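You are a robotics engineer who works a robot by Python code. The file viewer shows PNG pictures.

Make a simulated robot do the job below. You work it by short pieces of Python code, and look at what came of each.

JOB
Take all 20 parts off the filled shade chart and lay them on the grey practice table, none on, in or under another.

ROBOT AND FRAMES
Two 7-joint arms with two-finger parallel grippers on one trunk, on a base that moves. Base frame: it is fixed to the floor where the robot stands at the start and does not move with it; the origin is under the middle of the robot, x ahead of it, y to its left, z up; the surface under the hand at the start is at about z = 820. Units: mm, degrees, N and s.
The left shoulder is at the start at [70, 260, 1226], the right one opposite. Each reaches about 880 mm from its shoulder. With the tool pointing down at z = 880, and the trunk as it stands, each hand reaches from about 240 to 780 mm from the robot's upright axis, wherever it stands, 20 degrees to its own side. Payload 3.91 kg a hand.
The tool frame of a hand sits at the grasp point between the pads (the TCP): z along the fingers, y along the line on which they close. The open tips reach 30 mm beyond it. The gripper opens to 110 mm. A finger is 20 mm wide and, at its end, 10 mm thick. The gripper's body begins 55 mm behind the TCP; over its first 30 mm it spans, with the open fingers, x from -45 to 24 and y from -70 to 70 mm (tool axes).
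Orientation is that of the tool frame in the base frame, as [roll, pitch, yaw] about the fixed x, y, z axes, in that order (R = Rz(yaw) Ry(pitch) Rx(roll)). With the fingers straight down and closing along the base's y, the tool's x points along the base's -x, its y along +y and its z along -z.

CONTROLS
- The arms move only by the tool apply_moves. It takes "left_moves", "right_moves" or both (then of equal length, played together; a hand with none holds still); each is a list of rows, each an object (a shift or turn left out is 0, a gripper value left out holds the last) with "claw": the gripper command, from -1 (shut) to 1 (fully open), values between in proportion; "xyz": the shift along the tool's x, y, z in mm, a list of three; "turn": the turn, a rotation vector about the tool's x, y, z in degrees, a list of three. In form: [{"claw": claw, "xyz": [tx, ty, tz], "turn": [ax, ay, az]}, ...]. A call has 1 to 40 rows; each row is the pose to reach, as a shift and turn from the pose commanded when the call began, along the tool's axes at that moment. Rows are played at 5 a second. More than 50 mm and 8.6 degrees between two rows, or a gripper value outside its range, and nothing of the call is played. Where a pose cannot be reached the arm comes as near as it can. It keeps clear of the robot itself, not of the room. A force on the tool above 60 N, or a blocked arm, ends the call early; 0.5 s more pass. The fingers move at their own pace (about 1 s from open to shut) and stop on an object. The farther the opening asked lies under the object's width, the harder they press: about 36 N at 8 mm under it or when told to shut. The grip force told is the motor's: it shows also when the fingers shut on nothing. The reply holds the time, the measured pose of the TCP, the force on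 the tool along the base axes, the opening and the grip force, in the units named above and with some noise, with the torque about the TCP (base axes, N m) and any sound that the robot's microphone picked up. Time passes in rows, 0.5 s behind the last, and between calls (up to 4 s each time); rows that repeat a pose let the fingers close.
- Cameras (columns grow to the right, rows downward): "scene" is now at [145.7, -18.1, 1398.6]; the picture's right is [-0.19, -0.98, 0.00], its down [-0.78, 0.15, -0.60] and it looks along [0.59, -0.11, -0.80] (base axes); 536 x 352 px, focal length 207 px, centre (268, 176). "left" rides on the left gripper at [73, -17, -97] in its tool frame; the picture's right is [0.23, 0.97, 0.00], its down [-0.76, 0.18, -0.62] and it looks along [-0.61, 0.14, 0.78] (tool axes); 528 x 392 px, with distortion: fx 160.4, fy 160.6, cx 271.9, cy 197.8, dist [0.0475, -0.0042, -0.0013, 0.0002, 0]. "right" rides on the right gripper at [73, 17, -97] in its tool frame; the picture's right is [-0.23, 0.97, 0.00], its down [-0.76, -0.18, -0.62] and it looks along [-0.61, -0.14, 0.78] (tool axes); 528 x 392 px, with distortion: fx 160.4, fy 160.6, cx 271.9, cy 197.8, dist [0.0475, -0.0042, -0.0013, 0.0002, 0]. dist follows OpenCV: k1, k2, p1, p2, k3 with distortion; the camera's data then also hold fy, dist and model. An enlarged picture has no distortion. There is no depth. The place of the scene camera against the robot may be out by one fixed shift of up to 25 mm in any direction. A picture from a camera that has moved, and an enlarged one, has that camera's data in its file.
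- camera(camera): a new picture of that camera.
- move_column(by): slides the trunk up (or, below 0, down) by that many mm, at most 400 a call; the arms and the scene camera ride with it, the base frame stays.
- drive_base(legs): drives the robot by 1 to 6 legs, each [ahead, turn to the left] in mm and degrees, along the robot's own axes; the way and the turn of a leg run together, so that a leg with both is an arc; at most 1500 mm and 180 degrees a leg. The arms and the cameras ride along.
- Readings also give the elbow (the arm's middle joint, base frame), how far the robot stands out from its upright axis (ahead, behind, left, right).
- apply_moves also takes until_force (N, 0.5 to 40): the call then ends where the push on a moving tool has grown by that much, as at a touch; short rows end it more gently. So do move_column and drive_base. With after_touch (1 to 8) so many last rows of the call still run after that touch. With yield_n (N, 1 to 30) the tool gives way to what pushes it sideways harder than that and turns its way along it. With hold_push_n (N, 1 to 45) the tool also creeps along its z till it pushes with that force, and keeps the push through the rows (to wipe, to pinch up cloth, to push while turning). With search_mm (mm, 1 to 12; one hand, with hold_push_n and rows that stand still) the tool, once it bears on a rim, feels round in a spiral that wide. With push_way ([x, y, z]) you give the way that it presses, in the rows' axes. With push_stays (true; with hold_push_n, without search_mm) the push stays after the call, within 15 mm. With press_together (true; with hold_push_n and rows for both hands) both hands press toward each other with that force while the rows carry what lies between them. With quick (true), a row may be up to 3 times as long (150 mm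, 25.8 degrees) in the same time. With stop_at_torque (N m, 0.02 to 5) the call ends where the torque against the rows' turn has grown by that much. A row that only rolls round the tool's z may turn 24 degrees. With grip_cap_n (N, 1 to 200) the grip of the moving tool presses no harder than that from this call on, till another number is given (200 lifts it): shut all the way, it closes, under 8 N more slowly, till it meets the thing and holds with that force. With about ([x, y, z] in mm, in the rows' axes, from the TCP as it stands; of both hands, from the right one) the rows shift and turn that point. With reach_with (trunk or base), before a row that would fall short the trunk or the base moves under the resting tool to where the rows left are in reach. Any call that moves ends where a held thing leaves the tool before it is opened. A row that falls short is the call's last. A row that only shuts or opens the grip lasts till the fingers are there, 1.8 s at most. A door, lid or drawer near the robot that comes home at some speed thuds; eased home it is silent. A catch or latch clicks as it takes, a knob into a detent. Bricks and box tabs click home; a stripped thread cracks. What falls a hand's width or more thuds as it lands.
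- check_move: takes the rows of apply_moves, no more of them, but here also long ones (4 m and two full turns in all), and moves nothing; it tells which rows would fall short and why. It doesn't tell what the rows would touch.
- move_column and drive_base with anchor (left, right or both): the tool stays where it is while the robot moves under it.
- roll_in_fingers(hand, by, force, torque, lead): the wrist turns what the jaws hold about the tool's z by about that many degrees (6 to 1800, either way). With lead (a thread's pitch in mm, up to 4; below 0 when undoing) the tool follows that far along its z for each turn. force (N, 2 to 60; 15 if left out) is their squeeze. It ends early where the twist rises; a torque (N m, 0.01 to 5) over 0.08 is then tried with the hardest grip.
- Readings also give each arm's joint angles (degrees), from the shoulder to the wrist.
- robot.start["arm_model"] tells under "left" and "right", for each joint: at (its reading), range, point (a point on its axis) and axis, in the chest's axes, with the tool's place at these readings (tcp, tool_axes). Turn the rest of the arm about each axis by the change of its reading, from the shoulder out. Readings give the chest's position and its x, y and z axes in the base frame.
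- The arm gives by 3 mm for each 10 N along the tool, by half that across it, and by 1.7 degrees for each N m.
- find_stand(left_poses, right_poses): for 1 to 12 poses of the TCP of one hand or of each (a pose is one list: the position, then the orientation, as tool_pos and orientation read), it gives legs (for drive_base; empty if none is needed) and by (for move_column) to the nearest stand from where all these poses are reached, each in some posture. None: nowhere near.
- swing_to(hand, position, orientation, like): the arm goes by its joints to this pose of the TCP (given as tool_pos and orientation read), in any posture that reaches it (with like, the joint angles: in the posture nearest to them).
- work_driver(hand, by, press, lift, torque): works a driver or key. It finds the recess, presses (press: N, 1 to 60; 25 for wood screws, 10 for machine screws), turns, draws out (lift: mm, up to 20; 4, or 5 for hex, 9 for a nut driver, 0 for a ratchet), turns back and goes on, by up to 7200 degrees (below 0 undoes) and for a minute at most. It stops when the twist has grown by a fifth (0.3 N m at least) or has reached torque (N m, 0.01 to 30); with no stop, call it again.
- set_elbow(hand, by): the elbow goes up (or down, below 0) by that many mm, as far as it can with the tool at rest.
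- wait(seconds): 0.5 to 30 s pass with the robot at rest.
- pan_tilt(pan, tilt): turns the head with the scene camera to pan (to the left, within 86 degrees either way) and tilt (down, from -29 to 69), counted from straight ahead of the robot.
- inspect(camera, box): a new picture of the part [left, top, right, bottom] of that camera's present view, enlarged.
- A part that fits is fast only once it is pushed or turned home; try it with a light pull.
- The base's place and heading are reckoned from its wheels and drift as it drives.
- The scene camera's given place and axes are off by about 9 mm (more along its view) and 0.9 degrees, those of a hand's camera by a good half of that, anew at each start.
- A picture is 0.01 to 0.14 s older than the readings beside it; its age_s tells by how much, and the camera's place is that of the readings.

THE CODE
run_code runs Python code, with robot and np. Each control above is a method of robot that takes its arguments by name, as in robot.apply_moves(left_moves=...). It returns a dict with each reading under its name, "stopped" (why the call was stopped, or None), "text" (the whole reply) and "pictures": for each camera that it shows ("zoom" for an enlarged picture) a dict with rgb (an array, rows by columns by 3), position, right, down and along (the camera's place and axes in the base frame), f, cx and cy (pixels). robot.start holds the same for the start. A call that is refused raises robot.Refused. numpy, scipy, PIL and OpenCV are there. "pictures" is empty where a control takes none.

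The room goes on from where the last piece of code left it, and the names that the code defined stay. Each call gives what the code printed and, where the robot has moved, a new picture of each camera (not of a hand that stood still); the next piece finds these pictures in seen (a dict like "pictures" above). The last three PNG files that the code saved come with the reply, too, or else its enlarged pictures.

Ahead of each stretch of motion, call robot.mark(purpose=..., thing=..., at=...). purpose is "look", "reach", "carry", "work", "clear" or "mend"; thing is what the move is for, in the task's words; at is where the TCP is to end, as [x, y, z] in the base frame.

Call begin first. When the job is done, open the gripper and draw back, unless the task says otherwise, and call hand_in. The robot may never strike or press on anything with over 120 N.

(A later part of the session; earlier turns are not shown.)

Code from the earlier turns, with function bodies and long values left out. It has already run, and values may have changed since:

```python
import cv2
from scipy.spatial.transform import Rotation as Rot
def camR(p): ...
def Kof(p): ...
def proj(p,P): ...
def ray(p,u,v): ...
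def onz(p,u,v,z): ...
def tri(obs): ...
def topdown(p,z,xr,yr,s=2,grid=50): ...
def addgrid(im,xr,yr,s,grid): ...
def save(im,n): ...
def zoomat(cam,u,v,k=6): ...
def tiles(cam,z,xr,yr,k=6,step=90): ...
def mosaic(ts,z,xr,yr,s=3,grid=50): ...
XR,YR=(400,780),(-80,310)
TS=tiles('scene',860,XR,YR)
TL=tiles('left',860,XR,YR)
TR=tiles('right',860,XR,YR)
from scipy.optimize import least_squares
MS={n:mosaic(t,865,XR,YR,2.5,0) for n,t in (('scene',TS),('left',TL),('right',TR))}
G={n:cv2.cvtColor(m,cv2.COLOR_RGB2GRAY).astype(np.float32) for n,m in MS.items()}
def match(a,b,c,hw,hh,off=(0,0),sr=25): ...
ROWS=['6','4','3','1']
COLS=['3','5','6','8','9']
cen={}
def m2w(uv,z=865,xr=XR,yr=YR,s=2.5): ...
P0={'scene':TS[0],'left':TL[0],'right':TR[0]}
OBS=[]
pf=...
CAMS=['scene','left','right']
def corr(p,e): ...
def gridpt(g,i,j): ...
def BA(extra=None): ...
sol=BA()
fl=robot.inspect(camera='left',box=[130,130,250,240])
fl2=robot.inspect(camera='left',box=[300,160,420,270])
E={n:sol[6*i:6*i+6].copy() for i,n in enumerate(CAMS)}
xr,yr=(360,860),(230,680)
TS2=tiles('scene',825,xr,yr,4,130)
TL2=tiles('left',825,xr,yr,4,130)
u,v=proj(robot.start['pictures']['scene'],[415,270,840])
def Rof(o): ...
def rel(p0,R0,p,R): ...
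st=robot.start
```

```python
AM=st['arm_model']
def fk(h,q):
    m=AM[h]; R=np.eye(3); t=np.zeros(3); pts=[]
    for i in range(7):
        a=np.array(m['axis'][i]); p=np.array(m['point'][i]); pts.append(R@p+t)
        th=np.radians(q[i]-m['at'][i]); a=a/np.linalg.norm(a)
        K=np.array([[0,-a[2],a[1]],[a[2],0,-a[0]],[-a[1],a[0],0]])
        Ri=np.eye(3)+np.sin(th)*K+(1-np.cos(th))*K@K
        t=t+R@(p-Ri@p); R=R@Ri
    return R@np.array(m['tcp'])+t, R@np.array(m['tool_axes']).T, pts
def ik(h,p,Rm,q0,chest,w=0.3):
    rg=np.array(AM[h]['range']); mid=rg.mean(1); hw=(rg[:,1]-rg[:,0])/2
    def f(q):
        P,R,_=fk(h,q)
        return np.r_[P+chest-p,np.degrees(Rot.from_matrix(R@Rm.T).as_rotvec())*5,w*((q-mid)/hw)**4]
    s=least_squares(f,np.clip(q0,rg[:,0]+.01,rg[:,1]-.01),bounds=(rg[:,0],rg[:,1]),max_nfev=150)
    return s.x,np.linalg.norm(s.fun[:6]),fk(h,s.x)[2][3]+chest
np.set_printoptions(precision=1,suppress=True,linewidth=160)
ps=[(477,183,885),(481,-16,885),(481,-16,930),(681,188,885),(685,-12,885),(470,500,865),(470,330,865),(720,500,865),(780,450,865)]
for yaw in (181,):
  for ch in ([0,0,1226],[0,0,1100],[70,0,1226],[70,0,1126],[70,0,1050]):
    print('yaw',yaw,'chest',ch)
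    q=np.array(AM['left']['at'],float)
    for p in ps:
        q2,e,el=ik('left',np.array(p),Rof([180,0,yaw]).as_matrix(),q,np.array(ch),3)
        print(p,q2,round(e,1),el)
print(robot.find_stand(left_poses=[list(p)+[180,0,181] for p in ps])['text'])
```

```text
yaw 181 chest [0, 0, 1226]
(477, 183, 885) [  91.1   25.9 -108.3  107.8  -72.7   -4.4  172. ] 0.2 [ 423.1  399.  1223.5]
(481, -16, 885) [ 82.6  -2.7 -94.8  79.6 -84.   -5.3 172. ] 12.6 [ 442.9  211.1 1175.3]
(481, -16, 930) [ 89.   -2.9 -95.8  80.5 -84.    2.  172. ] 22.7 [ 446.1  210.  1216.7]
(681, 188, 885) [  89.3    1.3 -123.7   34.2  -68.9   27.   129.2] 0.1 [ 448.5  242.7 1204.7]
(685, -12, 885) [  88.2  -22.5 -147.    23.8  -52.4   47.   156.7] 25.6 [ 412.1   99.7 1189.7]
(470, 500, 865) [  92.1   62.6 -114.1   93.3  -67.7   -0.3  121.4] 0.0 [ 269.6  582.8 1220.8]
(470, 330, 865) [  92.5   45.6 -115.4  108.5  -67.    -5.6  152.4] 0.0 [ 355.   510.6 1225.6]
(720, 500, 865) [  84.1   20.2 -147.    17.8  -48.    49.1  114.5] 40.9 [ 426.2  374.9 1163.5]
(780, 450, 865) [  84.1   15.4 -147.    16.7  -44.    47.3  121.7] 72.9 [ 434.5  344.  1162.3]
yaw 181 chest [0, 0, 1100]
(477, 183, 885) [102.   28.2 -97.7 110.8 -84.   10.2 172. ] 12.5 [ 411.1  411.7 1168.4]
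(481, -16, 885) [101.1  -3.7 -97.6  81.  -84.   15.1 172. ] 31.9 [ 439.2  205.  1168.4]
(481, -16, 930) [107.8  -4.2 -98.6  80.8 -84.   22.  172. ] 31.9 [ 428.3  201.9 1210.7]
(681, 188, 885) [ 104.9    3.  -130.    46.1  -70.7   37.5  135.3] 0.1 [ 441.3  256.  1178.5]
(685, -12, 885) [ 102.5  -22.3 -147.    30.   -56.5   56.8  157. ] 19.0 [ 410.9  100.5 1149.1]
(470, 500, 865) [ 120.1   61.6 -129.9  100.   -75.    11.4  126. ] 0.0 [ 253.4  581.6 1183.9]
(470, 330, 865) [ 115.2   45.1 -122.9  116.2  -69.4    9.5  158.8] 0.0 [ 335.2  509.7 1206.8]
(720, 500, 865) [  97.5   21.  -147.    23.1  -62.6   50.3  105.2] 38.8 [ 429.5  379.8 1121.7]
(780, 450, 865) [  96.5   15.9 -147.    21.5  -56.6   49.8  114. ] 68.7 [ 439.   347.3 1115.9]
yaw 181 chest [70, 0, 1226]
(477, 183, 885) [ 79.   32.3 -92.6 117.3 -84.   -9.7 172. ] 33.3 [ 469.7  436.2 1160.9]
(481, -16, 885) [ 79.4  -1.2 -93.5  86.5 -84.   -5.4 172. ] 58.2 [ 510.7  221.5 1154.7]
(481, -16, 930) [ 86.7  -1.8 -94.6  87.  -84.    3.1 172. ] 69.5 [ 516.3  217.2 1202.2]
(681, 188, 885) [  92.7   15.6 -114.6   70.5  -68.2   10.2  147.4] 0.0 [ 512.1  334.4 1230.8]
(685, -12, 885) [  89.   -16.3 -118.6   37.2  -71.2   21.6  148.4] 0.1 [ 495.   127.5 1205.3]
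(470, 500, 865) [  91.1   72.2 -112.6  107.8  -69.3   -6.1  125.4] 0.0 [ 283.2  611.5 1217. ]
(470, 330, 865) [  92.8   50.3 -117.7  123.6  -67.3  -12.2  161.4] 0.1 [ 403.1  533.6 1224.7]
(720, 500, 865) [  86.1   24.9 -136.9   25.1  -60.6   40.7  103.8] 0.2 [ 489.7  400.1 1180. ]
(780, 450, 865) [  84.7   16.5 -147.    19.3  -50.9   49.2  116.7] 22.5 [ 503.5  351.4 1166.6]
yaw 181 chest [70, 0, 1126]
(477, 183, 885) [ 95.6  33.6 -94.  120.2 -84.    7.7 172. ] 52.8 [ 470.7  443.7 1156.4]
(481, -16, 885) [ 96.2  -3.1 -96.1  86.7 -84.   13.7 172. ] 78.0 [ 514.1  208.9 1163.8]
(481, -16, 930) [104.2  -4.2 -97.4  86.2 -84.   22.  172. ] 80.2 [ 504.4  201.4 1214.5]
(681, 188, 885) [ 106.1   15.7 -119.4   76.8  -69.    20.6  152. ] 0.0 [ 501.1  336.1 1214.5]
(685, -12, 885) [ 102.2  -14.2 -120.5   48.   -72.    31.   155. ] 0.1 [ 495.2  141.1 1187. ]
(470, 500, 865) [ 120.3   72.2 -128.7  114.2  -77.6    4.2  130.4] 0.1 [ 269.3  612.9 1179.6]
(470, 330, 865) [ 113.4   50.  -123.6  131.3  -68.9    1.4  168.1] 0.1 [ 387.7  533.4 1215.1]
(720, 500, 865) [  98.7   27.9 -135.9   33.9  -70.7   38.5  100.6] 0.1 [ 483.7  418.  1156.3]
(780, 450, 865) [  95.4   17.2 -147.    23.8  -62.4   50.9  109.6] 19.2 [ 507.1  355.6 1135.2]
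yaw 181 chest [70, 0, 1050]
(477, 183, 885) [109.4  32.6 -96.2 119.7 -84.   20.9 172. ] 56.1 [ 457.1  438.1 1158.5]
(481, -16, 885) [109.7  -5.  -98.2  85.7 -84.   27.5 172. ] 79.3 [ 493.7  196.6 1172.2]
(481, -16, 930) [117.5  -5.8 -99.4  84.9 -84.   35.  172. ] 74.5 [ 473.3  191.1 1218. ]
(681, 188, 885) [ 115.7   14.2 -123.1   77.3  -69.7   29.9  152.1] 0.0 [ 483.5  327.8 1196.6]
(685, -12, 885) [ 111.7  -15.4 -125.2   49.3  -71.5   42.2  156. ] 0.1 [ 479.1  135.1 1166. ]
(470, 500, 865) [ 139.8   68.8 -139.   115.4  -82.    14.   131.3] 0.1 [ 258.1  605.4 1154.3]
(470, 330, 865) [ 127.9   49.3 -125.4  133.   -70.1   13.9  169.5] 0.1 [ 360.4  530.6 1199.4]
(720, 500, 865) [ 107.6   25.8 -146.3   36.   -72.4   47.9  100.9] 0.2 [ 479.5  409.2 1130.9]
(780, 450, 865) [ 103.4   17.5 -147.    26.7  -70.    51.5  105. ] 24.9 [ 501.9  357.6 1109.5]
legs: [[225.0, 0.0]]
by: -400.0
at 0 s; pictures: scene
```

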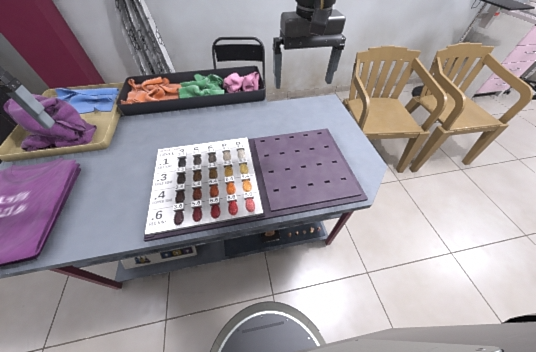

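```python
rng=np.random.default_rng(0)
rg=np.array(AM['left']['range'])
ch=np.array([90,0,1226])
for yaw in (181,1):
    found=[]
    for t in range(14):
        q,e,el=ik('left',np.array([580,200,885]),Rof([180,0,yaw]).as_matrix(),rng.uniform(rg[:,0],rg[:,1]),ch,3)
        if e<1 and not any(np.abs(q-f).max()<15 for f in found): found.append(q); print(yaw,q,el)
ps=[(477,183,885),(481,-16,885),(481,-16,930),(681,188,885),(685,-12,885),(470,500,865),(470,330,865),(720,500,865),(780,450,865)]
for yaw,q0 in ((1,[92,15,-114,70,-68,10,-33]),(181,[30,15,-20,70,0,-70,0])):
  for ch in ([90,0,1226],[90,0,1300]):
    print('yaw',yaw,'chest',ch)
    for p in ps:
        q2,e,el=ik('left',np.array(p),Rof([180,0,yaw]).as_matrix(),np.array(q0,float),np.array(ch),3)
        print(p,q2,round(e,1),el)
sc=corr(st['pictures']['scene'],E['scene'])
for z in (0,200,300,400): print(z,onz(sc,268,301,z),onz(sc,220,265,z),onz(sc,120,288,z))
```

```text
181 [  94.6   26.7 -114.   105.9  -67.7   -1.9  168.9] [ 510.5  404.8 1241.5]
1 [  97.2   25.6 -118.6  106.4  -63.8   -0.7  -10. ] [ 512.   398.9 1255.5]
yaw 1 chest [90, 0, 1226]
(477, 183, 885) [  97.5   23.7 -120.3  128.   -63.9  -10.7   10.9] 0.0 [ 516.   387.8 1257.4]
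(481, -16, 885) [  96.7   -6.8 -114.9  106.6  -63.5   -0.7   22.7] 0.0 [ 531.3  187.6 1256.6]
(481, -16, 930) [ 103.7   -6.3 -113.2  110.   -62.3    4.7   25.7] 0.0 [ 525.1  189.9 1302.4]
(681, 188, 885) [  95.2   17.  -118.5   78.4  -64.4   10.1  -26.6] 0.0 [ 529.4  344.9 1244.8]
(685, -12, 885) [  92.1  -12.4 -119.9   51.8  -66.5   19.9  -21.2] 0.1 [ 523.9  152.4 1224.2]
(470, 500, 865) [  90.5   74.8 -112.1  111.5  -69.7   -7.6  -53.7] 0.0 [ 286.6  617.8 1215.7]
(470, 330, 865) [  93.3   51.1 -119.5  127.6  -66.9  -14.3  -16. ] 0.0 [ 418.8  537.6 1226.1]
(720, 500, 865) [  87.3   32.3 -121.3   36.4  -67.3   24.3  -79.3] 0.0 [ 492.6  440.1 1194.7]
(780, 450, 865) [  84.9   16.9 -147.    20.2  -52.9   49.7  -64.8] 8.4 [ 523.   354.1 1168.1]
yaw 1 chest [90, 0, 1300]
(477, 183, 885) [  85.1   24.2 -119.5  119.5  -64.   -18.9    3.1] 0.0 [ 513.5  390.4 1254.7]
(481, -16, 885) [  84.9   -6.6 -116.5   98.6  -65.1   -8.8   15.4] 0.0 [ 529.8  188.8 1253.1]
(481, -16, 930) [  92.1   -6.8 -115.8  103.8  -64.2   -4.    20.3] 0.0 [ 532.5  187.4 1300.4]
(681, 188, 885) [  84.7   15.8 -114.7   69.8  -63.7    3.9  -33. ] 0.0 [ 528.8  336.2 1253.1]
(685, -12, 885) [  81.4  -15.8 -119.4   37.6  -66.2   15.6  -30.1] 0.1 [ 510.2  130.8 1231.7]
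(470, 500, 865) [  69.6   71.7 -100.5  103.5  -62.1  -12.8  -59.8] 0.0 [ 296.3  609.7 1243.4]
(470, 330, 865) [  77.8   50.6 -113.1  118.3  -64.1  -21.8  -24.7] 0.0 [ 413.4  534.4 1232.8]
(720, 500, 865) [  78.    25.6 -131.6   23.7  -55.6   35.5  -75.4] 0.2 [ 499.1  402.6 1206.9]
(780, 450, 865) [  76.9   16.3 -147.    16.6  -43.3   47.6  -58.8] 19.4 [ 512.2  350.2 1191.3]
yaw 181 chest [90, 0, 1226]
(477, 183, 885) [  -1.     0.2  -13.6  128.5   -0.1 -115.    14.6] 86.3 [183.6 253.9 847.2]
(481, -16, 885) [  12.8  -10.8  -39.5  108.2    0.  -115.    41.6] 71.5 [264.6 170.1 872.4]
(481, -16, 930) [  13.7  -11.5  -39.3  111.3    0.  -115.    41.6] 101.7 [270.  165.4 875.3]
(681, 188, 885) [  35.1   -4.5   -6.4   82.9    0.  -115.     8.8] 30.5 [402.  226.6 935.6]
(685, -12, 885) [  44.5  -17.4  -30.    64.7   25.1 -113.1   10.7] 0.1 [428.9 132.1 990.8]
(470, 500, 865) [   8.5    6.5   37.3  113.4   -0.  -115.   -36.7] 64.9 [239.5 321.5 860. ]
(470, 330, 865) [  -2.3   -0.6   12.8  128.    -0.1 -115.   -11.7] 72.9 [174.8 263.  846.7]
(720, 500, 865) [  53.4   17.8   -1.9   43.1   58.4 -104.3  -69.9] 0.1 [ 467.7  375.  1035.9]
(780, 450, 865) [ 62.8  19.3   8.9  24.7 -38.6 -88.9  18.5] 0.0 [ 490.1  389.4 1090.8]
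yaw 181 chest [90, 0, 1300]
(477, 183, 885) [  -0.4    0.1  -13.6  120.5    0.  -115.    14.6] 35.3 [187.  253.5 921.4]
(481, -16, 885) [  11.9  -10.   -39.7  102.2    0.1 -115.    41.6] 20.5 [259.5 174.7 943.8]
(481, -16, 930) [  12.4  -10.4  -39.5  105.9    0.1 -115.    41.6] 51.7 [262.1 172.2 945.1]
(681, 188, 885) [  32.1   -2.1  -13.1   78.5   14.6 -110.9   -0.5] 0.1 [386.3 239.  996.1]
(685, -12, 885) [  39.8  -18.3  -20.9   57.9    0.7 -101.1   27.8] 0.0 [ 409.9  130.4 1045.5]
(470, 500, 865) [   8.2    6.3   37.3  106.5    0.  -115.   -36.7] 13.4 [237.6 320.2 933.4]
(470, 330, 865) [  -1.5   -0.3   12.7  119.6    0.1 -115.   -11.8] 21.7 [180.1 264.8 921. ]
(720, 500, 865) [ 52.1  24.9  11.2  29.4 -50.8 -82.6  25. ] 0.0 [ 447.3  424.6 1114.6]
(780, 450, 865) [ 62.8  15.3   7.7  12.1  -0.  -75.7 -16. ] 2.2 [ 497.6  363.5 1161.1]
0 [296.4 -47.    0. ] [543.5 216.6   0. ] [518.5 804.7   0. ]
200 [275.5 -41.9 200. ] [487.  183.7 200. ] [465.6 686.9 200. ]
300 [265.1 -39.3 300. ] [458.7 167.2 300. ] [439.1 628.  300. ]
400 [254.7 -36.7 400. ] [430.4 150.8 400. ] [412.6 569.1 400. ]
at 0 s; pictures: none, as the robot has not moved
```

```python
robot.mark(purpose='reach',thing='parts on the filled shade chart',at=[630,392,1160])
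r=robot.drive_base(legs=[[100,0]])
print(r['text'])
```

```text
time: 1.8
left_tool_pos: [628.8, 393.6, 1160.2]
left_orientation: [-180.0, 0.0, -179.9]
left_force: [0.0, -0.4, 0.2]
left_torque: [0.01, 0.01, 0.01]
left_width: 109.8
left_grip_force: 0.0
left_joint angles: [133.4, 40.2, -127.2, 90.9, -83.7, 31.6, 131.7]
left_elbow: [404.0, 483.5, 1419.5]
right_tool_pos: [691.9, -172.2, 1159.9]
right_orientation: [180.0, 0.0, -179.9]
right_force: [-0.3, -0.1, -0.2]
right_torque: [0.01, 0.01, 0.0]
right_width: 109.8
right_grip_force: 0.2
right_joint angles: [122.6, 12.8, -114.8, 74.0, -83.7, 34.9, 146.1]
right_elbow: [493.4, -315.8, 1418.1]
trunk travel left (down, up): [-736.0, 204.0]
robot x, y, heading: [100.4, 2.1, 0.3]
stands out: [644.0, 284.0, 569.0, 398.0]
chest position: [97.9, 0.7, 1225.3]
chest axes: [[1.0, 0.0013, 0.0007], [-0.0013, 1.0, -0.0001], [-0.0007, 0.0001, 1.0]]
head pan, tilt: [-10.8, 52.8]
at 2 s; pictures: scene, right, left
```

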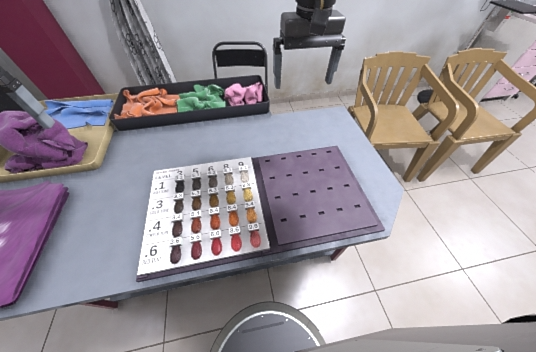

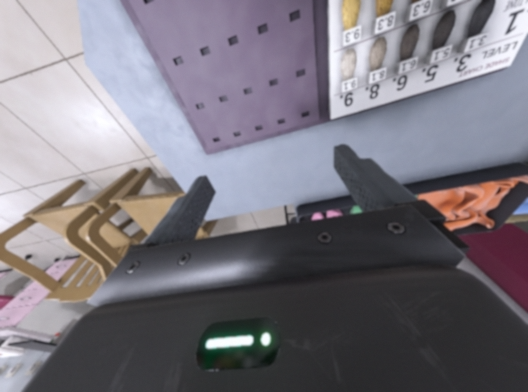

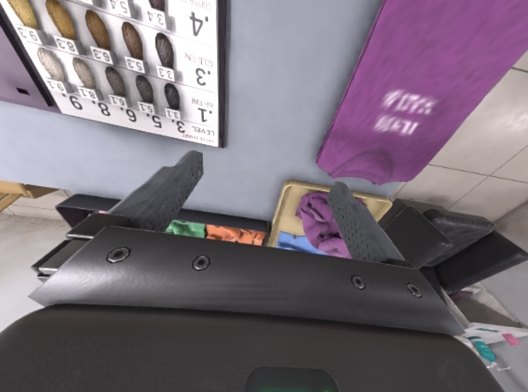

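```python
g=sol[18:24].copy()
# label templates, 4 px/mm, centred on each clip top
def patch(ts,P,half=20,s=4):
    return cv2.cvtColor(mosaic(ts,P[2],(P[0]-half,P[0]+half),(P[1]-half-6,P[1]+half+6),s,0),cv2.COLOR_RGB2GRAY).astype(np.float32)
TSc=[corr(t,E['scene']) for t in TS]
TPL={k:patch(TSc,gridpt(g,*k)) for k in cen}
def locate(ts,k,P):
    b=patch(ts,P); uv,m=match(TPL[k],b,(104,80),50,30,(0,0),44)
    return P+np.array([-(uv[1]-80)/4,-(uv[0]-104)/4,0]),m
T1={n:tiles(n,860,(440,720),(-50,230)) for n in CAMS}
for n in CAMS:
    ts=[corr(t,E[n]) for t in T1[n]]
    for k in [(0,0),(0,4),(2,0),(2,4),(3,0),(3,2),(3,4)]:
        W,m=locate(ts,k,gridpt(g,*k))
        if m>.7: print(n,k,W-gridpt(g,*k),round(m,2))
def claw(w): return float(np.clip(w/55-1,-1,1))
def ease(t): return t*t*(3-2*t)
p0=np.array(r['left_tool_pos']);R0=Rof(r['left_orientation'])
tgt=gridpt(g,3,0)+[0,0,70]
N=32
def trap(t,a=.22):
    v=1/(1-a)
    return v*t*t/(2*a) if t<a else (1-v*(1-t)**2/(2*a) if t>1-a else v*(t-a/2))
N=28
rows=[]
for i in range(1,N+1):
    s=trap(i/N)
    d=rel(p0,R0,p0+(tgt-p0)*s,Rof([180,0,180.1+(1.3-180.1)*s])); d['claw']=claw(40); rows.append(d)
print(rows[-1]); print(robot.check_move(left_moves=rows)['text'])
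```

```text
scene (0, 0) [-2.7  0.8  0. ] 0.99
scene (0, 4) [-2.6  0.3  0. ] 0.99
scene (2, 0) [-2.   1.1  0. ] 0.99
scene (2, 4) [-1.9  0.4  0. ] 0.98
scene (3, 0) [-1.6  1.3  0. ] 0.99
scene (3, 2) [-1.6  0.8  0. ] 0.99
scene (3, 4) [-1.5  0.4  0. ] 0.99
left (2, 0) [-1.4 -1.5  0. ] 0.95
left (2, 4) [-0.8 -3.4  0. ] 0.96
left (3, 0) [-0.7 -1.6  0. ] 0.96
left (3, 2) [-0.5 -2.6  0. ] 0.96
left (3, 4) [-0.1 -3.5  0. ] 0.96
right (2, 4) [-3.9  2.1  0. ] 0.97
right (3, 0) [-3.9  4.7  0. ] 0.97
right (3, 2) [-3.6  3.6  0. ] 0.97
right (3, 4) [-3.1  2.4  0. ] 0.98
{'xyz': [-52.41559076248148, -205.72200057304605, 223.2626562038836], 'turn': [-2.293099289687881e-16, 0.0, 178.8], 'claw': -0.2727272727272727}
every row is in reach
at 2 s; pictures: scene, 168_zoom.png, 169_zoom.png, 170_zoom.png
```

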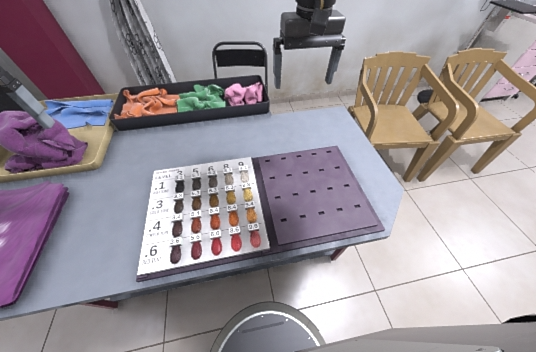

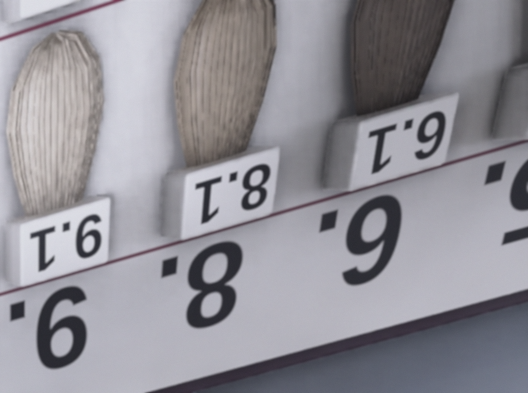

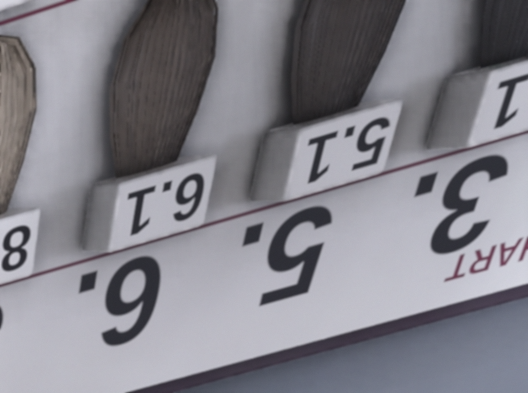

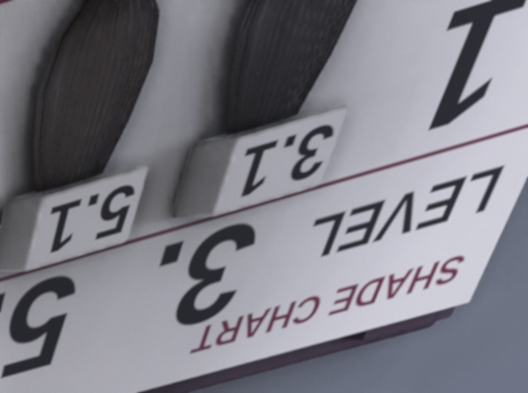

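```python
tgt=gridpt(g,3,0)+[-1.5,1,70]
rows=[]
for i in range(1,N+1):
    s=trap(i/N)
    d=rel(p0,R0,p0+(tgt-p0)*s,Rof([180,0,180.1+(1.4-180.1)*s])); d['claw']=claw(40); rows.append(d)
robot.mark(purpose='reach',thing='part 3.1 on the shade chart',at=[float(tgt[0]),float(tgt[1]),885])
r=robot.apply_moves(left_moves=rows); print(r['text'])
CP=tgt.copy();CR=Rof([180,0,1.4])
```

```text
time: 7.7
left_tool_pos: [681.4, 188.3, 936.0]
left_orientation: [-179.9, -0.1, 1.4]
left_force: [0.0, -0.6, 0.5]
left_torque: [-0.01, 0.03, 0.0]
left_width: 39.5
left_grip_force: 0.0
left_joint angles: [105.7, 16.3, -127.1, 86.7, -58.2, 16.7, -18.6]
left_elbow: [531.8, 343.0, 1310.4]
right_tool_pos: [690.6, -171.4, 1159.1]
right_orientation: [180.0, 0.0, -179.9]
right_force: [0.2, 1.3, 0.0]
right_torque: [0.0, 0.02, 0.02]
right_width: 109.8
right_grip_force: 0.0
right_joint angles: [122.5, 12.9, -114.7, 74.1, -83.6, 34.8, 146.2]
right_elbow: [493.4, -315.8, 1418.1]
left joints allow a turn about the tool's z of: [160.0, -200.0]
trunk travel left (down, up): [-736.0, 204.0]
robot x, y, heading: [100.1, 2.1, 0.3]
stands out: [681.0, 284.0, 423.0, 398.0]
chest position: [98.9, -0.3, 1225.3]
chest axes: [[1.0, 0.0014, -0.0003], [-0.0014, 1.0, 0.0001], [0.0003, -0.0001, 1.0]]
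head pan, tilt: [-10.8, 52.8]
at 8 s; pictures: scene, left
```

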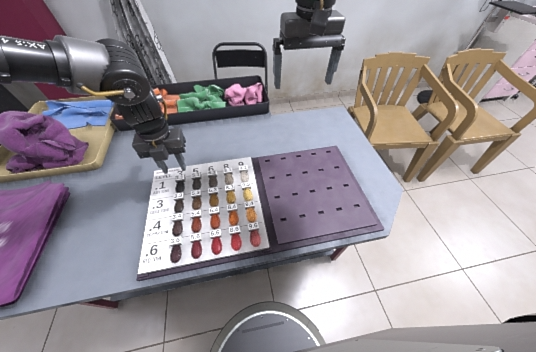

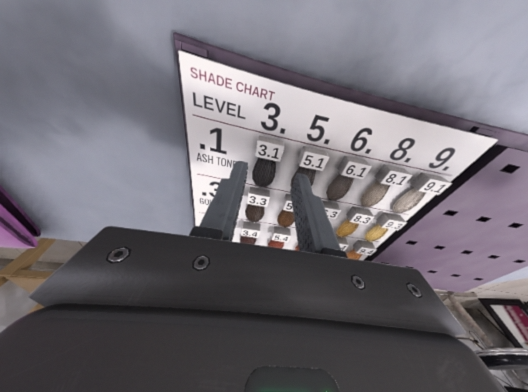

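```python
def avgpose(ts):
    pos=np.mean([t['position'] for t in ts],0); R=Rot.from_matrix([camR(t) for t in ts]).mean().as_matrix()
    return [dict(t,position=pos,right=R[0],down=R[1],along=R[2]) for t in ts]
T2=tiles('left',865,(520,720),(-50,230),3,70)
print(np.std([t['position'] for t in T2],0), T2[0]['position'])
T2=avgpose(T2)
ts=[corr(t,E['left']) for t in T2]
for k in cen:
    W,m=locate(ts,k,gridpt(g,*k))
    if m>.7: print(k,W-gridpt(g,*k),round(m,2))
save(mosaic(ts,867,(520,760),(-70,300),2.5),'l.png')
fz=robot.inspect(camera='left',box=[212,125,332,215])['pictures']['zoom']
im=cv2.resize(fz['rgb'],None,fx=2,fy=2,interpolation=cv2.INTER_CUBIC)
Pm=np.array(r['left_tool_pos']);Rm=Rof(r['left_orientation'])
for e,col in ((E['left'],(255,0,0)),(np.zeros(6),(0,255,0))):
  for sx in (-10,10):
    for sy in (-19.75,19.75):
        uv=proj(corr(fz,e),Pm+Rm.apply([sx,sy,30]))*2+.5
        cv2.circle(im,(int(uv[0]),int(uv[1])),3,col,-1)
save(im,'f.png')
```

```text
[0. 0. 0.] [ 752.3  208.1 1033.5]
(1, 0) [3.  5.5 0. ] 0.95
(1, 1) [3. 5. 0.] 0.96
(1, 4) [3.  3.5 0. ] 0.94
(2, 0) [3.7 5.5 0. ] 0.98
(2, 3) [3.7 4.2 0. ] 0.97
(2, 4) [3.7 3.7 0. ] 0.97
(3, 0) [4.2 5.5 0. ] 0.96
(3, 1) [4.2 5.  0. ] 0.96
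(3, 2) [4.2 4.6 0. ] 0.96
(3, 3) [4.2 4.1 0. ] 0.96
(3, 4) [4.4 3.8 0. ] 0.97
at 8 s; pictures: l.png, f.png
```

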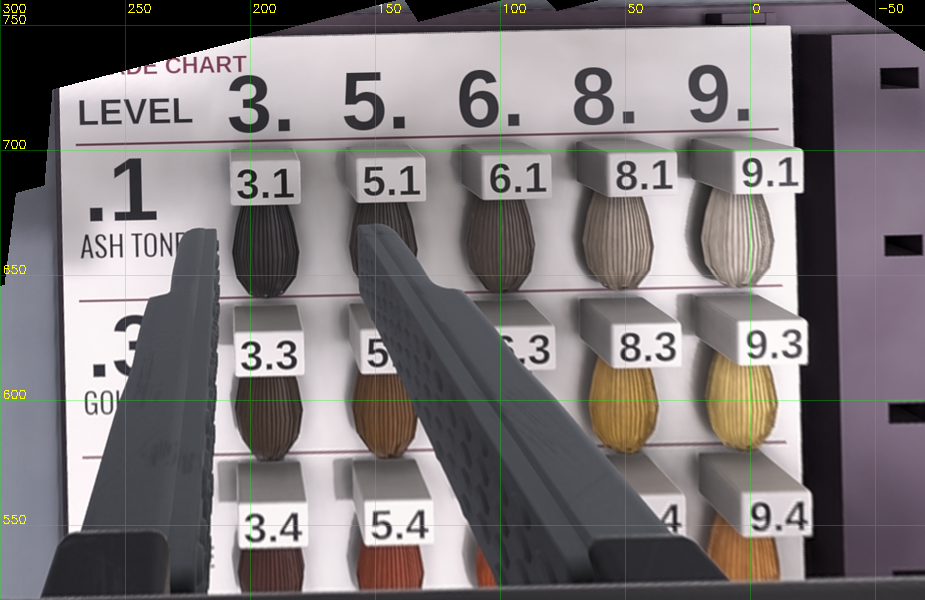

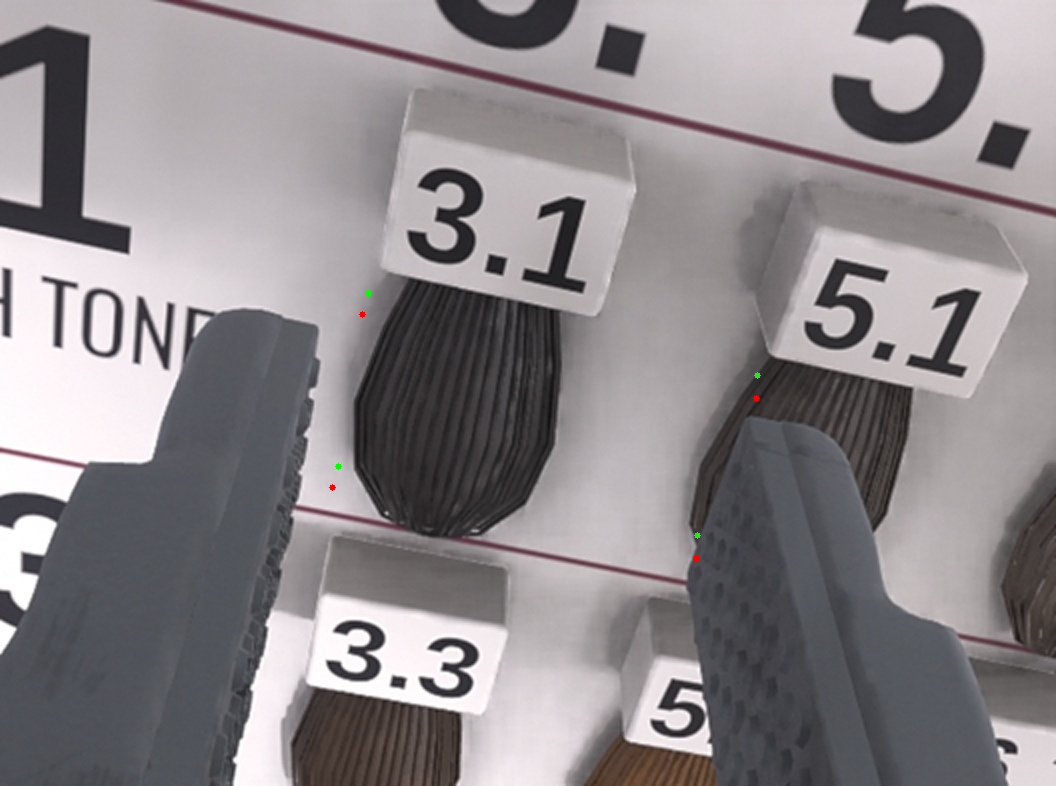

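```python
VIEWS=[]
def addview(n,ts,stand,keys=None):
    ts=avgpose(ts); tc=[corr(t,E[n]) for t in ts]; ob=[]
    for k in (keys or cen):
        W,m=locate(tc,k,gridpt(g,*k))
        if m>.9:
            a=camR(tc[0])@(W-tc[0]['position']); ob.append((k,a/np.linalg.norm(a)))
    VIEWS.append((n,ts[0],stand,ob)); return len(ob)
print([addview(*a) for a in (('scene',TS,0),('left',TL,0),('right',TR,0),('scene',T1['scene'],1),('left',T1['left'],1),('right',T1['right'],1),('left',T2,1))])
FO=[(fz,(318-.5)/2,(326-.5)/2,Pm,Rm,-1,39.5),(fz,(748-.5)/2,(418-.5)/2,Pm,Rm,1,39.5),
 (fl['pictures']['zoom'],304,80,np.array(st['left_tool_pos']),Rof(st['left_orientation']),-1,109.8),(fl2['pictures']['zoom'],185,77,np.array(st['left_tool_pos']),Rof(st['left_orientation']),1,109.8)]
for f in FO[1:3]: print(f[4].inv().apply(f[0]['position']-f[3]))
def BA2():
    nv=len(VIEWS)
    x0=np.r_[np.concatenate([E[n] for n in CAMS]),g,0,0,0,9,1,29.5,np.zeros(6*nv)]
    def res(x):
        r=[]
        for vi,(n,p,sd,ob) in enumerate(VIEWS):
            q=corr(p,x[6*CAMS.index(n):][:6]+x[30+6*vi:][:6])
            for k,a in ob:
                X=gridpt(x[18:24],*k)
                if sd==0: X=Rot.from_euler('z',x[26],degrees=True).apply(X)+[x[24],x[25],0]
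                b=camR(q)@(X-q['position']); r+=list((a-b/np.linalg.norm(b))/0.0006)
        for p,u,v,P,R,sg,w in FO:
            q=corr(p,x[6:12]); X=P+R.apply([x[27],sg*(w/2+x[28]),x[29]])
            r+=list(np.cross(X-q['position'],ray(q,u,v))/0.6)
        r+=list(x[:18]/np.r_[[12]*3,[.6]*3,[3]*3,[.35]*3,[3]*3,[.35]*3])
        r+=list((x[24:30]-[0,0,0,9,1,29.5])/[3,3,.3,1.5,1,1])
        r+=list(x[30:]/np.tile([.6,.6,.6,.05,.05,.05],nv))
        return np.array(r)
    s=least_squares(res,x0); cov=np.linalg.inv(s.jac.T@s.jac)
    np.set_printoptions(precision=2,suppress=True)
    print('rms',np.sqrt(np.mean(s.fun**2))); print(s.x[:18].reshape(3,6)); print(s.x[18:30],np.sqrt(np.diag(cov))[18:30]); print(s.x[30:].reshape(-1,6))
    return s.x
s2=BA2()
print(gridpt(s2[18:24],3,0),CP)
```

```text
[20, 18, 15, 20, 11, 8, 11]
[ 71.5 -18.2 -97.3]
[ 73.5 -16.7 -96.6]
rms 0.4668527992416662
[[-10.66   1.8   17.85   0.    -0.02  -0.67]
 [  1.51  -1.26   6.79   0.09   0.05  -0.14]
 [  2.49   3.29   2.1   -0.16  -0.05   0.41]]
[478.4  186.09   1.34  68.12  50.02 865.23   2.85  -0.22  -0.05   8.12   1.14  28.73] [0.75 0.77 0.18 0.2  0.15 1.72 0.67 0.83 0.06 0.85 0.47 0.93]
[[ 0.17 -0.13 -0.46  0.03 -0.    0.  ]
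 [-0.06  0.91 -0.54 -0.03 -0.04 -0.03]
 [ 0.05  0.42 -1.02  0.02  0.05  0.02]
 [-0.2   0.14  0.51 -0.03  0.   -0.01]
 [ 0.51 -0.86  0.68  0.02  0.05  0.07]
 [ 0.05 -0.28  1.11 -0.02 -0.05 -0.01]
 [ 0.47  0.34  0.15 -0.    0.02 -0.03]]
[682.72 190.87 865.23] [680.07 188.97 936.94]
at 8 s; pictures: none, as the robot has not moved
```

```python
E={n:s2[6*i:6*i+6].copy() for i,n in enumerate(CAMS)}; g=s2[18:24].copy()
def show(r,tag=''):
    print(tag,'t',r['time'],'pos',r['left_tool_pos'],r['left_orientation'],'F',r['left_force'],'w',r['left_width'],'grip',r['left_grip_force'],'STOP:' if r['stopped'] else '',r['stopped'] or '',[l for l in r['text'].split('\n') if 'sound' in l.lower() or 'heard' in l.lower() or 'short' in l.lower()] or '')
def play(poses,tag='',**kw):
    global CP,CR,last
    rows=[]
    for p,R,w in poses:
        d=rel(CP,CR,p,R)
        if w is not None: d['claw']=claw(w)
        rows.append(d)
    r=robot.apply_moves(left_moves=rows,**kw); last=r
    if r['stopped']: CP=np.array(r['left_tool_pos'],float);CR=Rof(r['left_orientation'])
    else: CP=np.array(poses[-1][0],float);CR=poses[-1][1]
    show(r,tag); return r
RG=Rof([180,0,1.4]); ZG=883.5
c=gridpt(g,3,0); robot.mark(purpose='reach',thing='part 3.1 on the shade chart',at=[float(c[0]),float(c[1]),ZG])
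r=play([([c[0],c[1],z],RG,None) for z in (915,900,892,887,ZG)],'down',until_force=6)
if not r['stopped']:
    z0=robot.inspect(camera='left',box=[212,125,332,215])
    r=play([(CP,RG,20)],'grip')
    z0=robot.inspect(camera='left',box=[212,125,332,215])
    zoomat('scene',*proj(corr(seen['scene'],E['scene']),c))
```

```text
down t 10.3 pos [683.4, 189.0, 884.5] [-179.9, -0.1, 1.4] F [0.4, 0.5, 0.1] w 39.5 grip 0.0   
grip t 11.2 pos [683.4, 189.2, 884.6] [-179.8, -0.2, 1.5] F [2.0, 1.8, 0.4] w 26.9 grip 29.1
at 11 s; pictures: scene, left, 190_zoom.png, 192_zoom.png, 193_zoom.png
```

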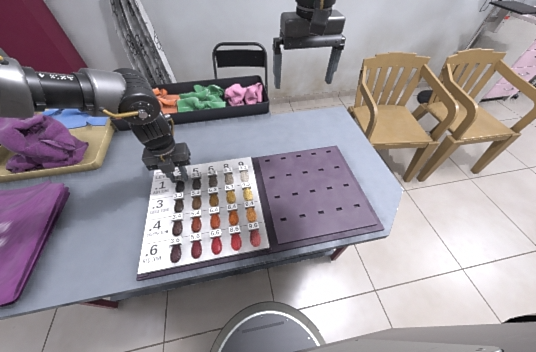

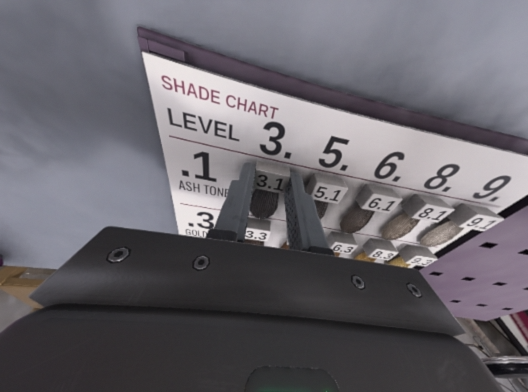

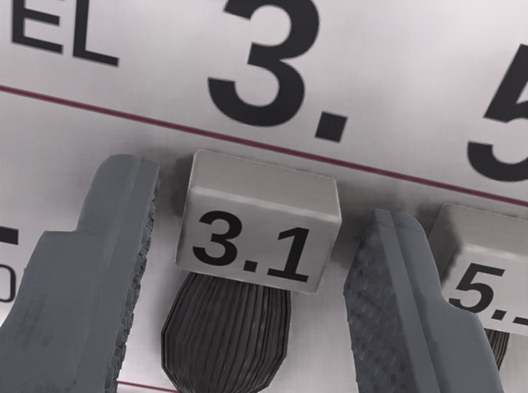

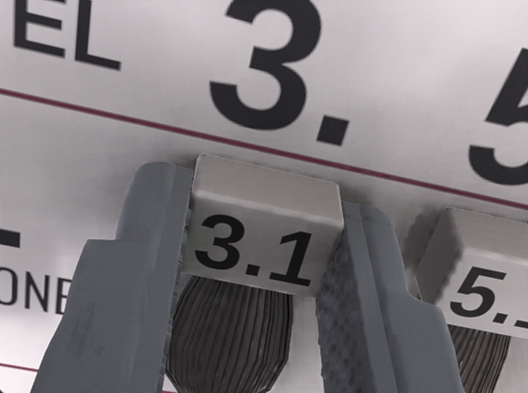

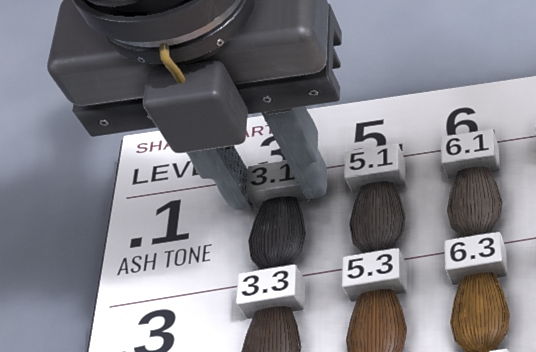

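```python
robot.mark(purpose='carry',thing='part 3.1 off the chart to the grey practice table',at=[740,500,866])
r=play([(CP+[0,0,dz],RG,None) for dz in (3,7,12,17,22,27,32,37)],'pull',until_force=14)
z0=robot.inspect(camera='left',box=[212,115,332,205])['pictures']['zoom']
zs=zoomat('scene',*proj(corr(seen['scene'],E['scene']),c+[0,0,15]))
zr=zoomat('right',*proj(corr(robot.camera(camera='right')['pictures']['right'],E['right']),c+[-15,0,25]),8)
```

```text
pull t 13.2 pos [682.7, 190.7, 920.0] [-179.9, -0.1, 1.4] F [-1.5, 0.1, -0.4] w 26.9 grip 28.5
at 13 s; pictures: scene, left, 196_zoom.png, 197_zoom.png, 199_zoom.png
```

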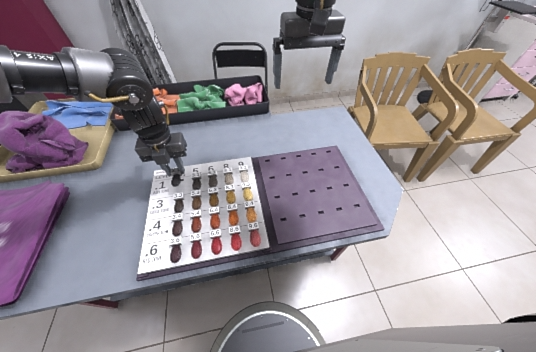

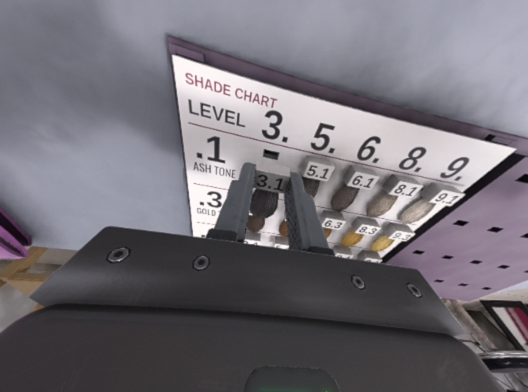

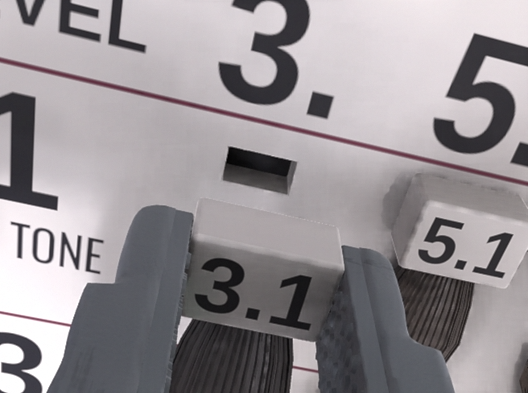

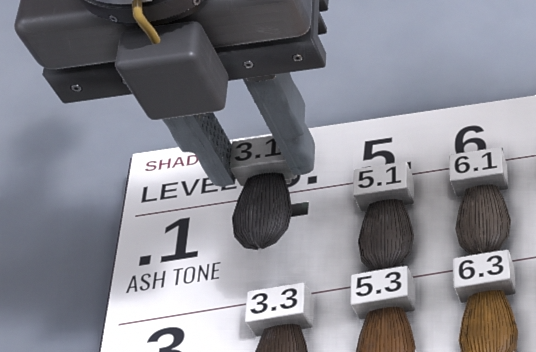

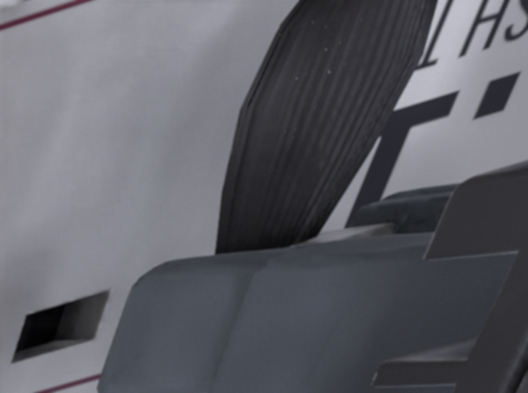

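```python
from scipy.spatial.transform import Slerp
def tilt(a): return Rot.from_euler('y',-a,degrees=True)*RG
a=CP.copy(); b=np.array([732,500,880.]); N=11
poses=[]
for i in range(1,N+1):
    s=trap(i/N,.3); p=a+(b-a)*s; p[2]=a[2]+(b[2]-a[2])*ease(np.clip((i/N-.45)/.55,0,1))
    poses.append((p,tilt(12*s),None))
print(robot.check_move(left_moves=[rel(CP,CR,p,R) for p,R,_ in poses]+[rel(CP,CR,[732,500,856],tilt(12))])['text'])
r=play(poses,'carry')
r=play([(CP-[0,0,2*i],CR,None) for i in range(1,14)],'lower',until_force=2.5)
print(r['text'])
z0=robot.inspect(camera='left',box=[212,115,332,205])['pictures']['zoom']
zs=zoomat('scene',*proj(corr(seen['scene'],E['scene']),CP+[0,0,-30]))
```

```text
every row is in reach
carry t 15.9 pos [731.6, 499.6, 881.1] [179.5, -12.0, 1.7] F [-0.8, 0.4, -1.4] w 26.9 grip 28.4   
lower t 18.2 pos [732.5, 497.6, 864.6] [179.5, -11.9, 1.7] F [-0.3, -0.3, 1.3] w 26.9 grip 28.5 STOP: stopped in row 9 (left hand): the force on the tool changed by as much as was asked; the commanded pose now lies on the row's line, as far along as the tool got 
time: 18.2
left_tool_pos: [732.5, 497.6, 864.6]
left_orientation: [179.5, -11.9, 1.7]
left_force: [-0.3, -0.3, 1.3]
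left_torque: [0.0, 0.02, 0.03]
left_width: 26.9
left_grip_force: 28.5
left_joint angles: [93.4, 43.9, -125.3, 62.9, -49.7, 11.9, -63.2]
left_elbow: [458.7, 504.8, 1221.8]
right_tool_pos: [690.5, -171.3, 1159.1]
right_orientation: [180.0, 0.0, -179.9]
right_force: [-0.8, -0.1, 0.3]
right_torque: [0.0, 0.01, -0.03]
right_width: 109.8
right_grip_force: 0.0
right_joint angles: [122.8, 12.7, -114.9, 73.7, -83.9, 35.2, 145.8]
right_elbow: [493.4, -314.2, 1414.9]
left joints allow a turn about the tool's z of: [120.0, -270.0]
trunk travel left (down, up): [-733.0, 207.0]
robot x, y, heading: [100.1, 2.1, 0.3]
stands out: [708.0, 284.0, 583.0, 397.0]
chest position: [98.8, -0.6, 1223.4]
chest axes: [[1.0, 0.0014, -0.0001], [-0.0014, 1.0, 0.0], [0.0001, 0.0, 1.0]]
head pan, tilt: [-10.8, 52.8]
stopped in row 9 (left hand): the force on the tool changed by as much as was asked; the commanded pose now lies on the row's line, as far along as the tool got
at 18 s; pictures: scene, left, 204_zoom.png, 205_zoom.png
```

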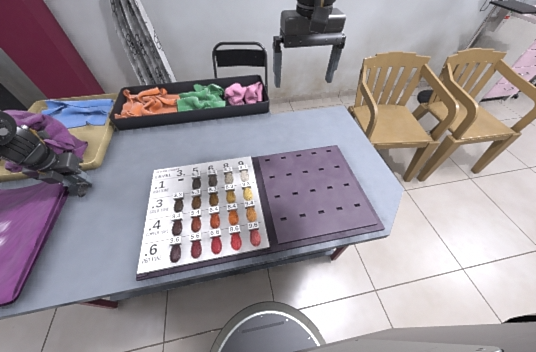

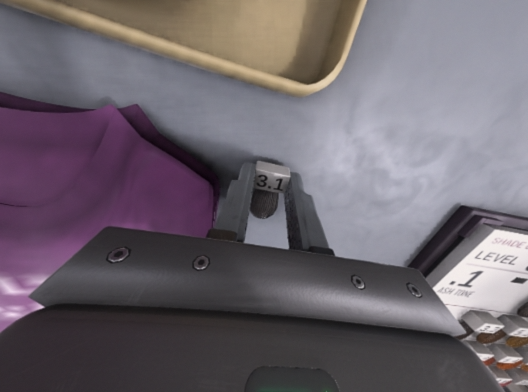

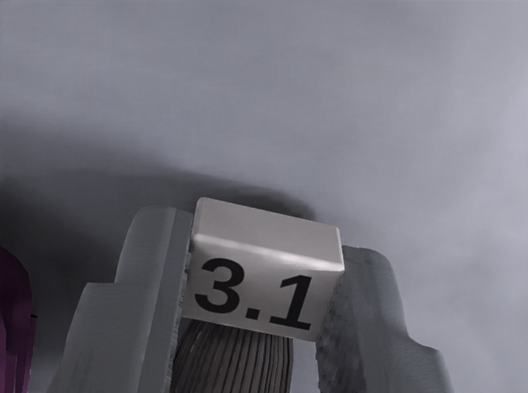

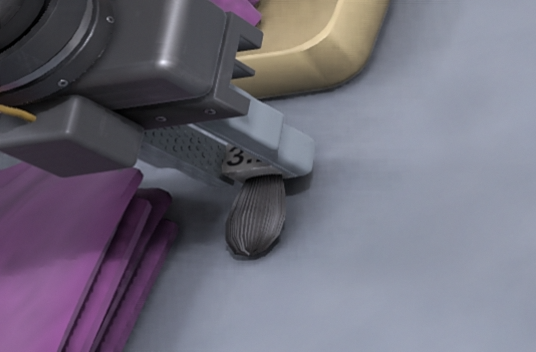

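```python
CP=np.array([732,500,864.5]);CR=tilt(12)
def arcpath(a,b,Ra,Rb,ztop,N,up=.3,dn=.3,h0=.12,h1=.88,acc=.3):
    # rise, travel and sink blended into one flowing path
    a=np.array(a,float);b=np.array(b,float); sl=Slerp([0,1],Rot.concatenate([Ra,Rb])); out=[]
    for i in range(1,N+1):
        t=i/N; s=trap(float(np.clip((t-h0)/(h1-h0),0,1)),acc); p=a+(b-a)*s
        p[2]=a[2]+(ztop-a[2])*ease(min(t/up,1))+(b[2]-ztop)*ease(float(np.clip((t-1+dn)/dn,0,1)))
        out.append([p,sl(min(s,1)),None])
    return out
robot.mark(purpose='clear',thing='part 3.1 on the grey practice table',at=[732,500,864.5])
r=play([(CP,CR,38)],'open')
z0=robot.inspect(camera='left',box=[202,135,342,239])
c=gridpt(g,2,0)
robot.mark(purpose='reach',thing='part 3.3 on the shade chart',at=[float(c[0]),float(c[1]),ZG])
poses=arcpath(CP,[c[0],c[1],905],CR,RG,918,14,up=.33,dn=.25,h0=.13,h1=1)
r=play(poses,'reach')
zs=zoomat('scene',*proj(corr(seen['scene'],E['scene']),[720,500,835]),8)
z0=robot.inspect(camera='left',box=[202,115,342,219])
```

```text
open t 19.0 pos [732.7, 497.7, 864.3] [179.5, -11.9, 1.7] F [-0.3, -0.1, -0.3] w 37.9 grip 0.0   
reach t 22.2 pos [614.9, 188.6, 904.6] [-180.0, -0.1, 1.1] F [-0.1, -0.2, -0.2] w 37.9 grip 0.1
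at 22 s; pictures: scene, left, 208_zoom.png, 210_zoom.png, 211_zoom.png
```

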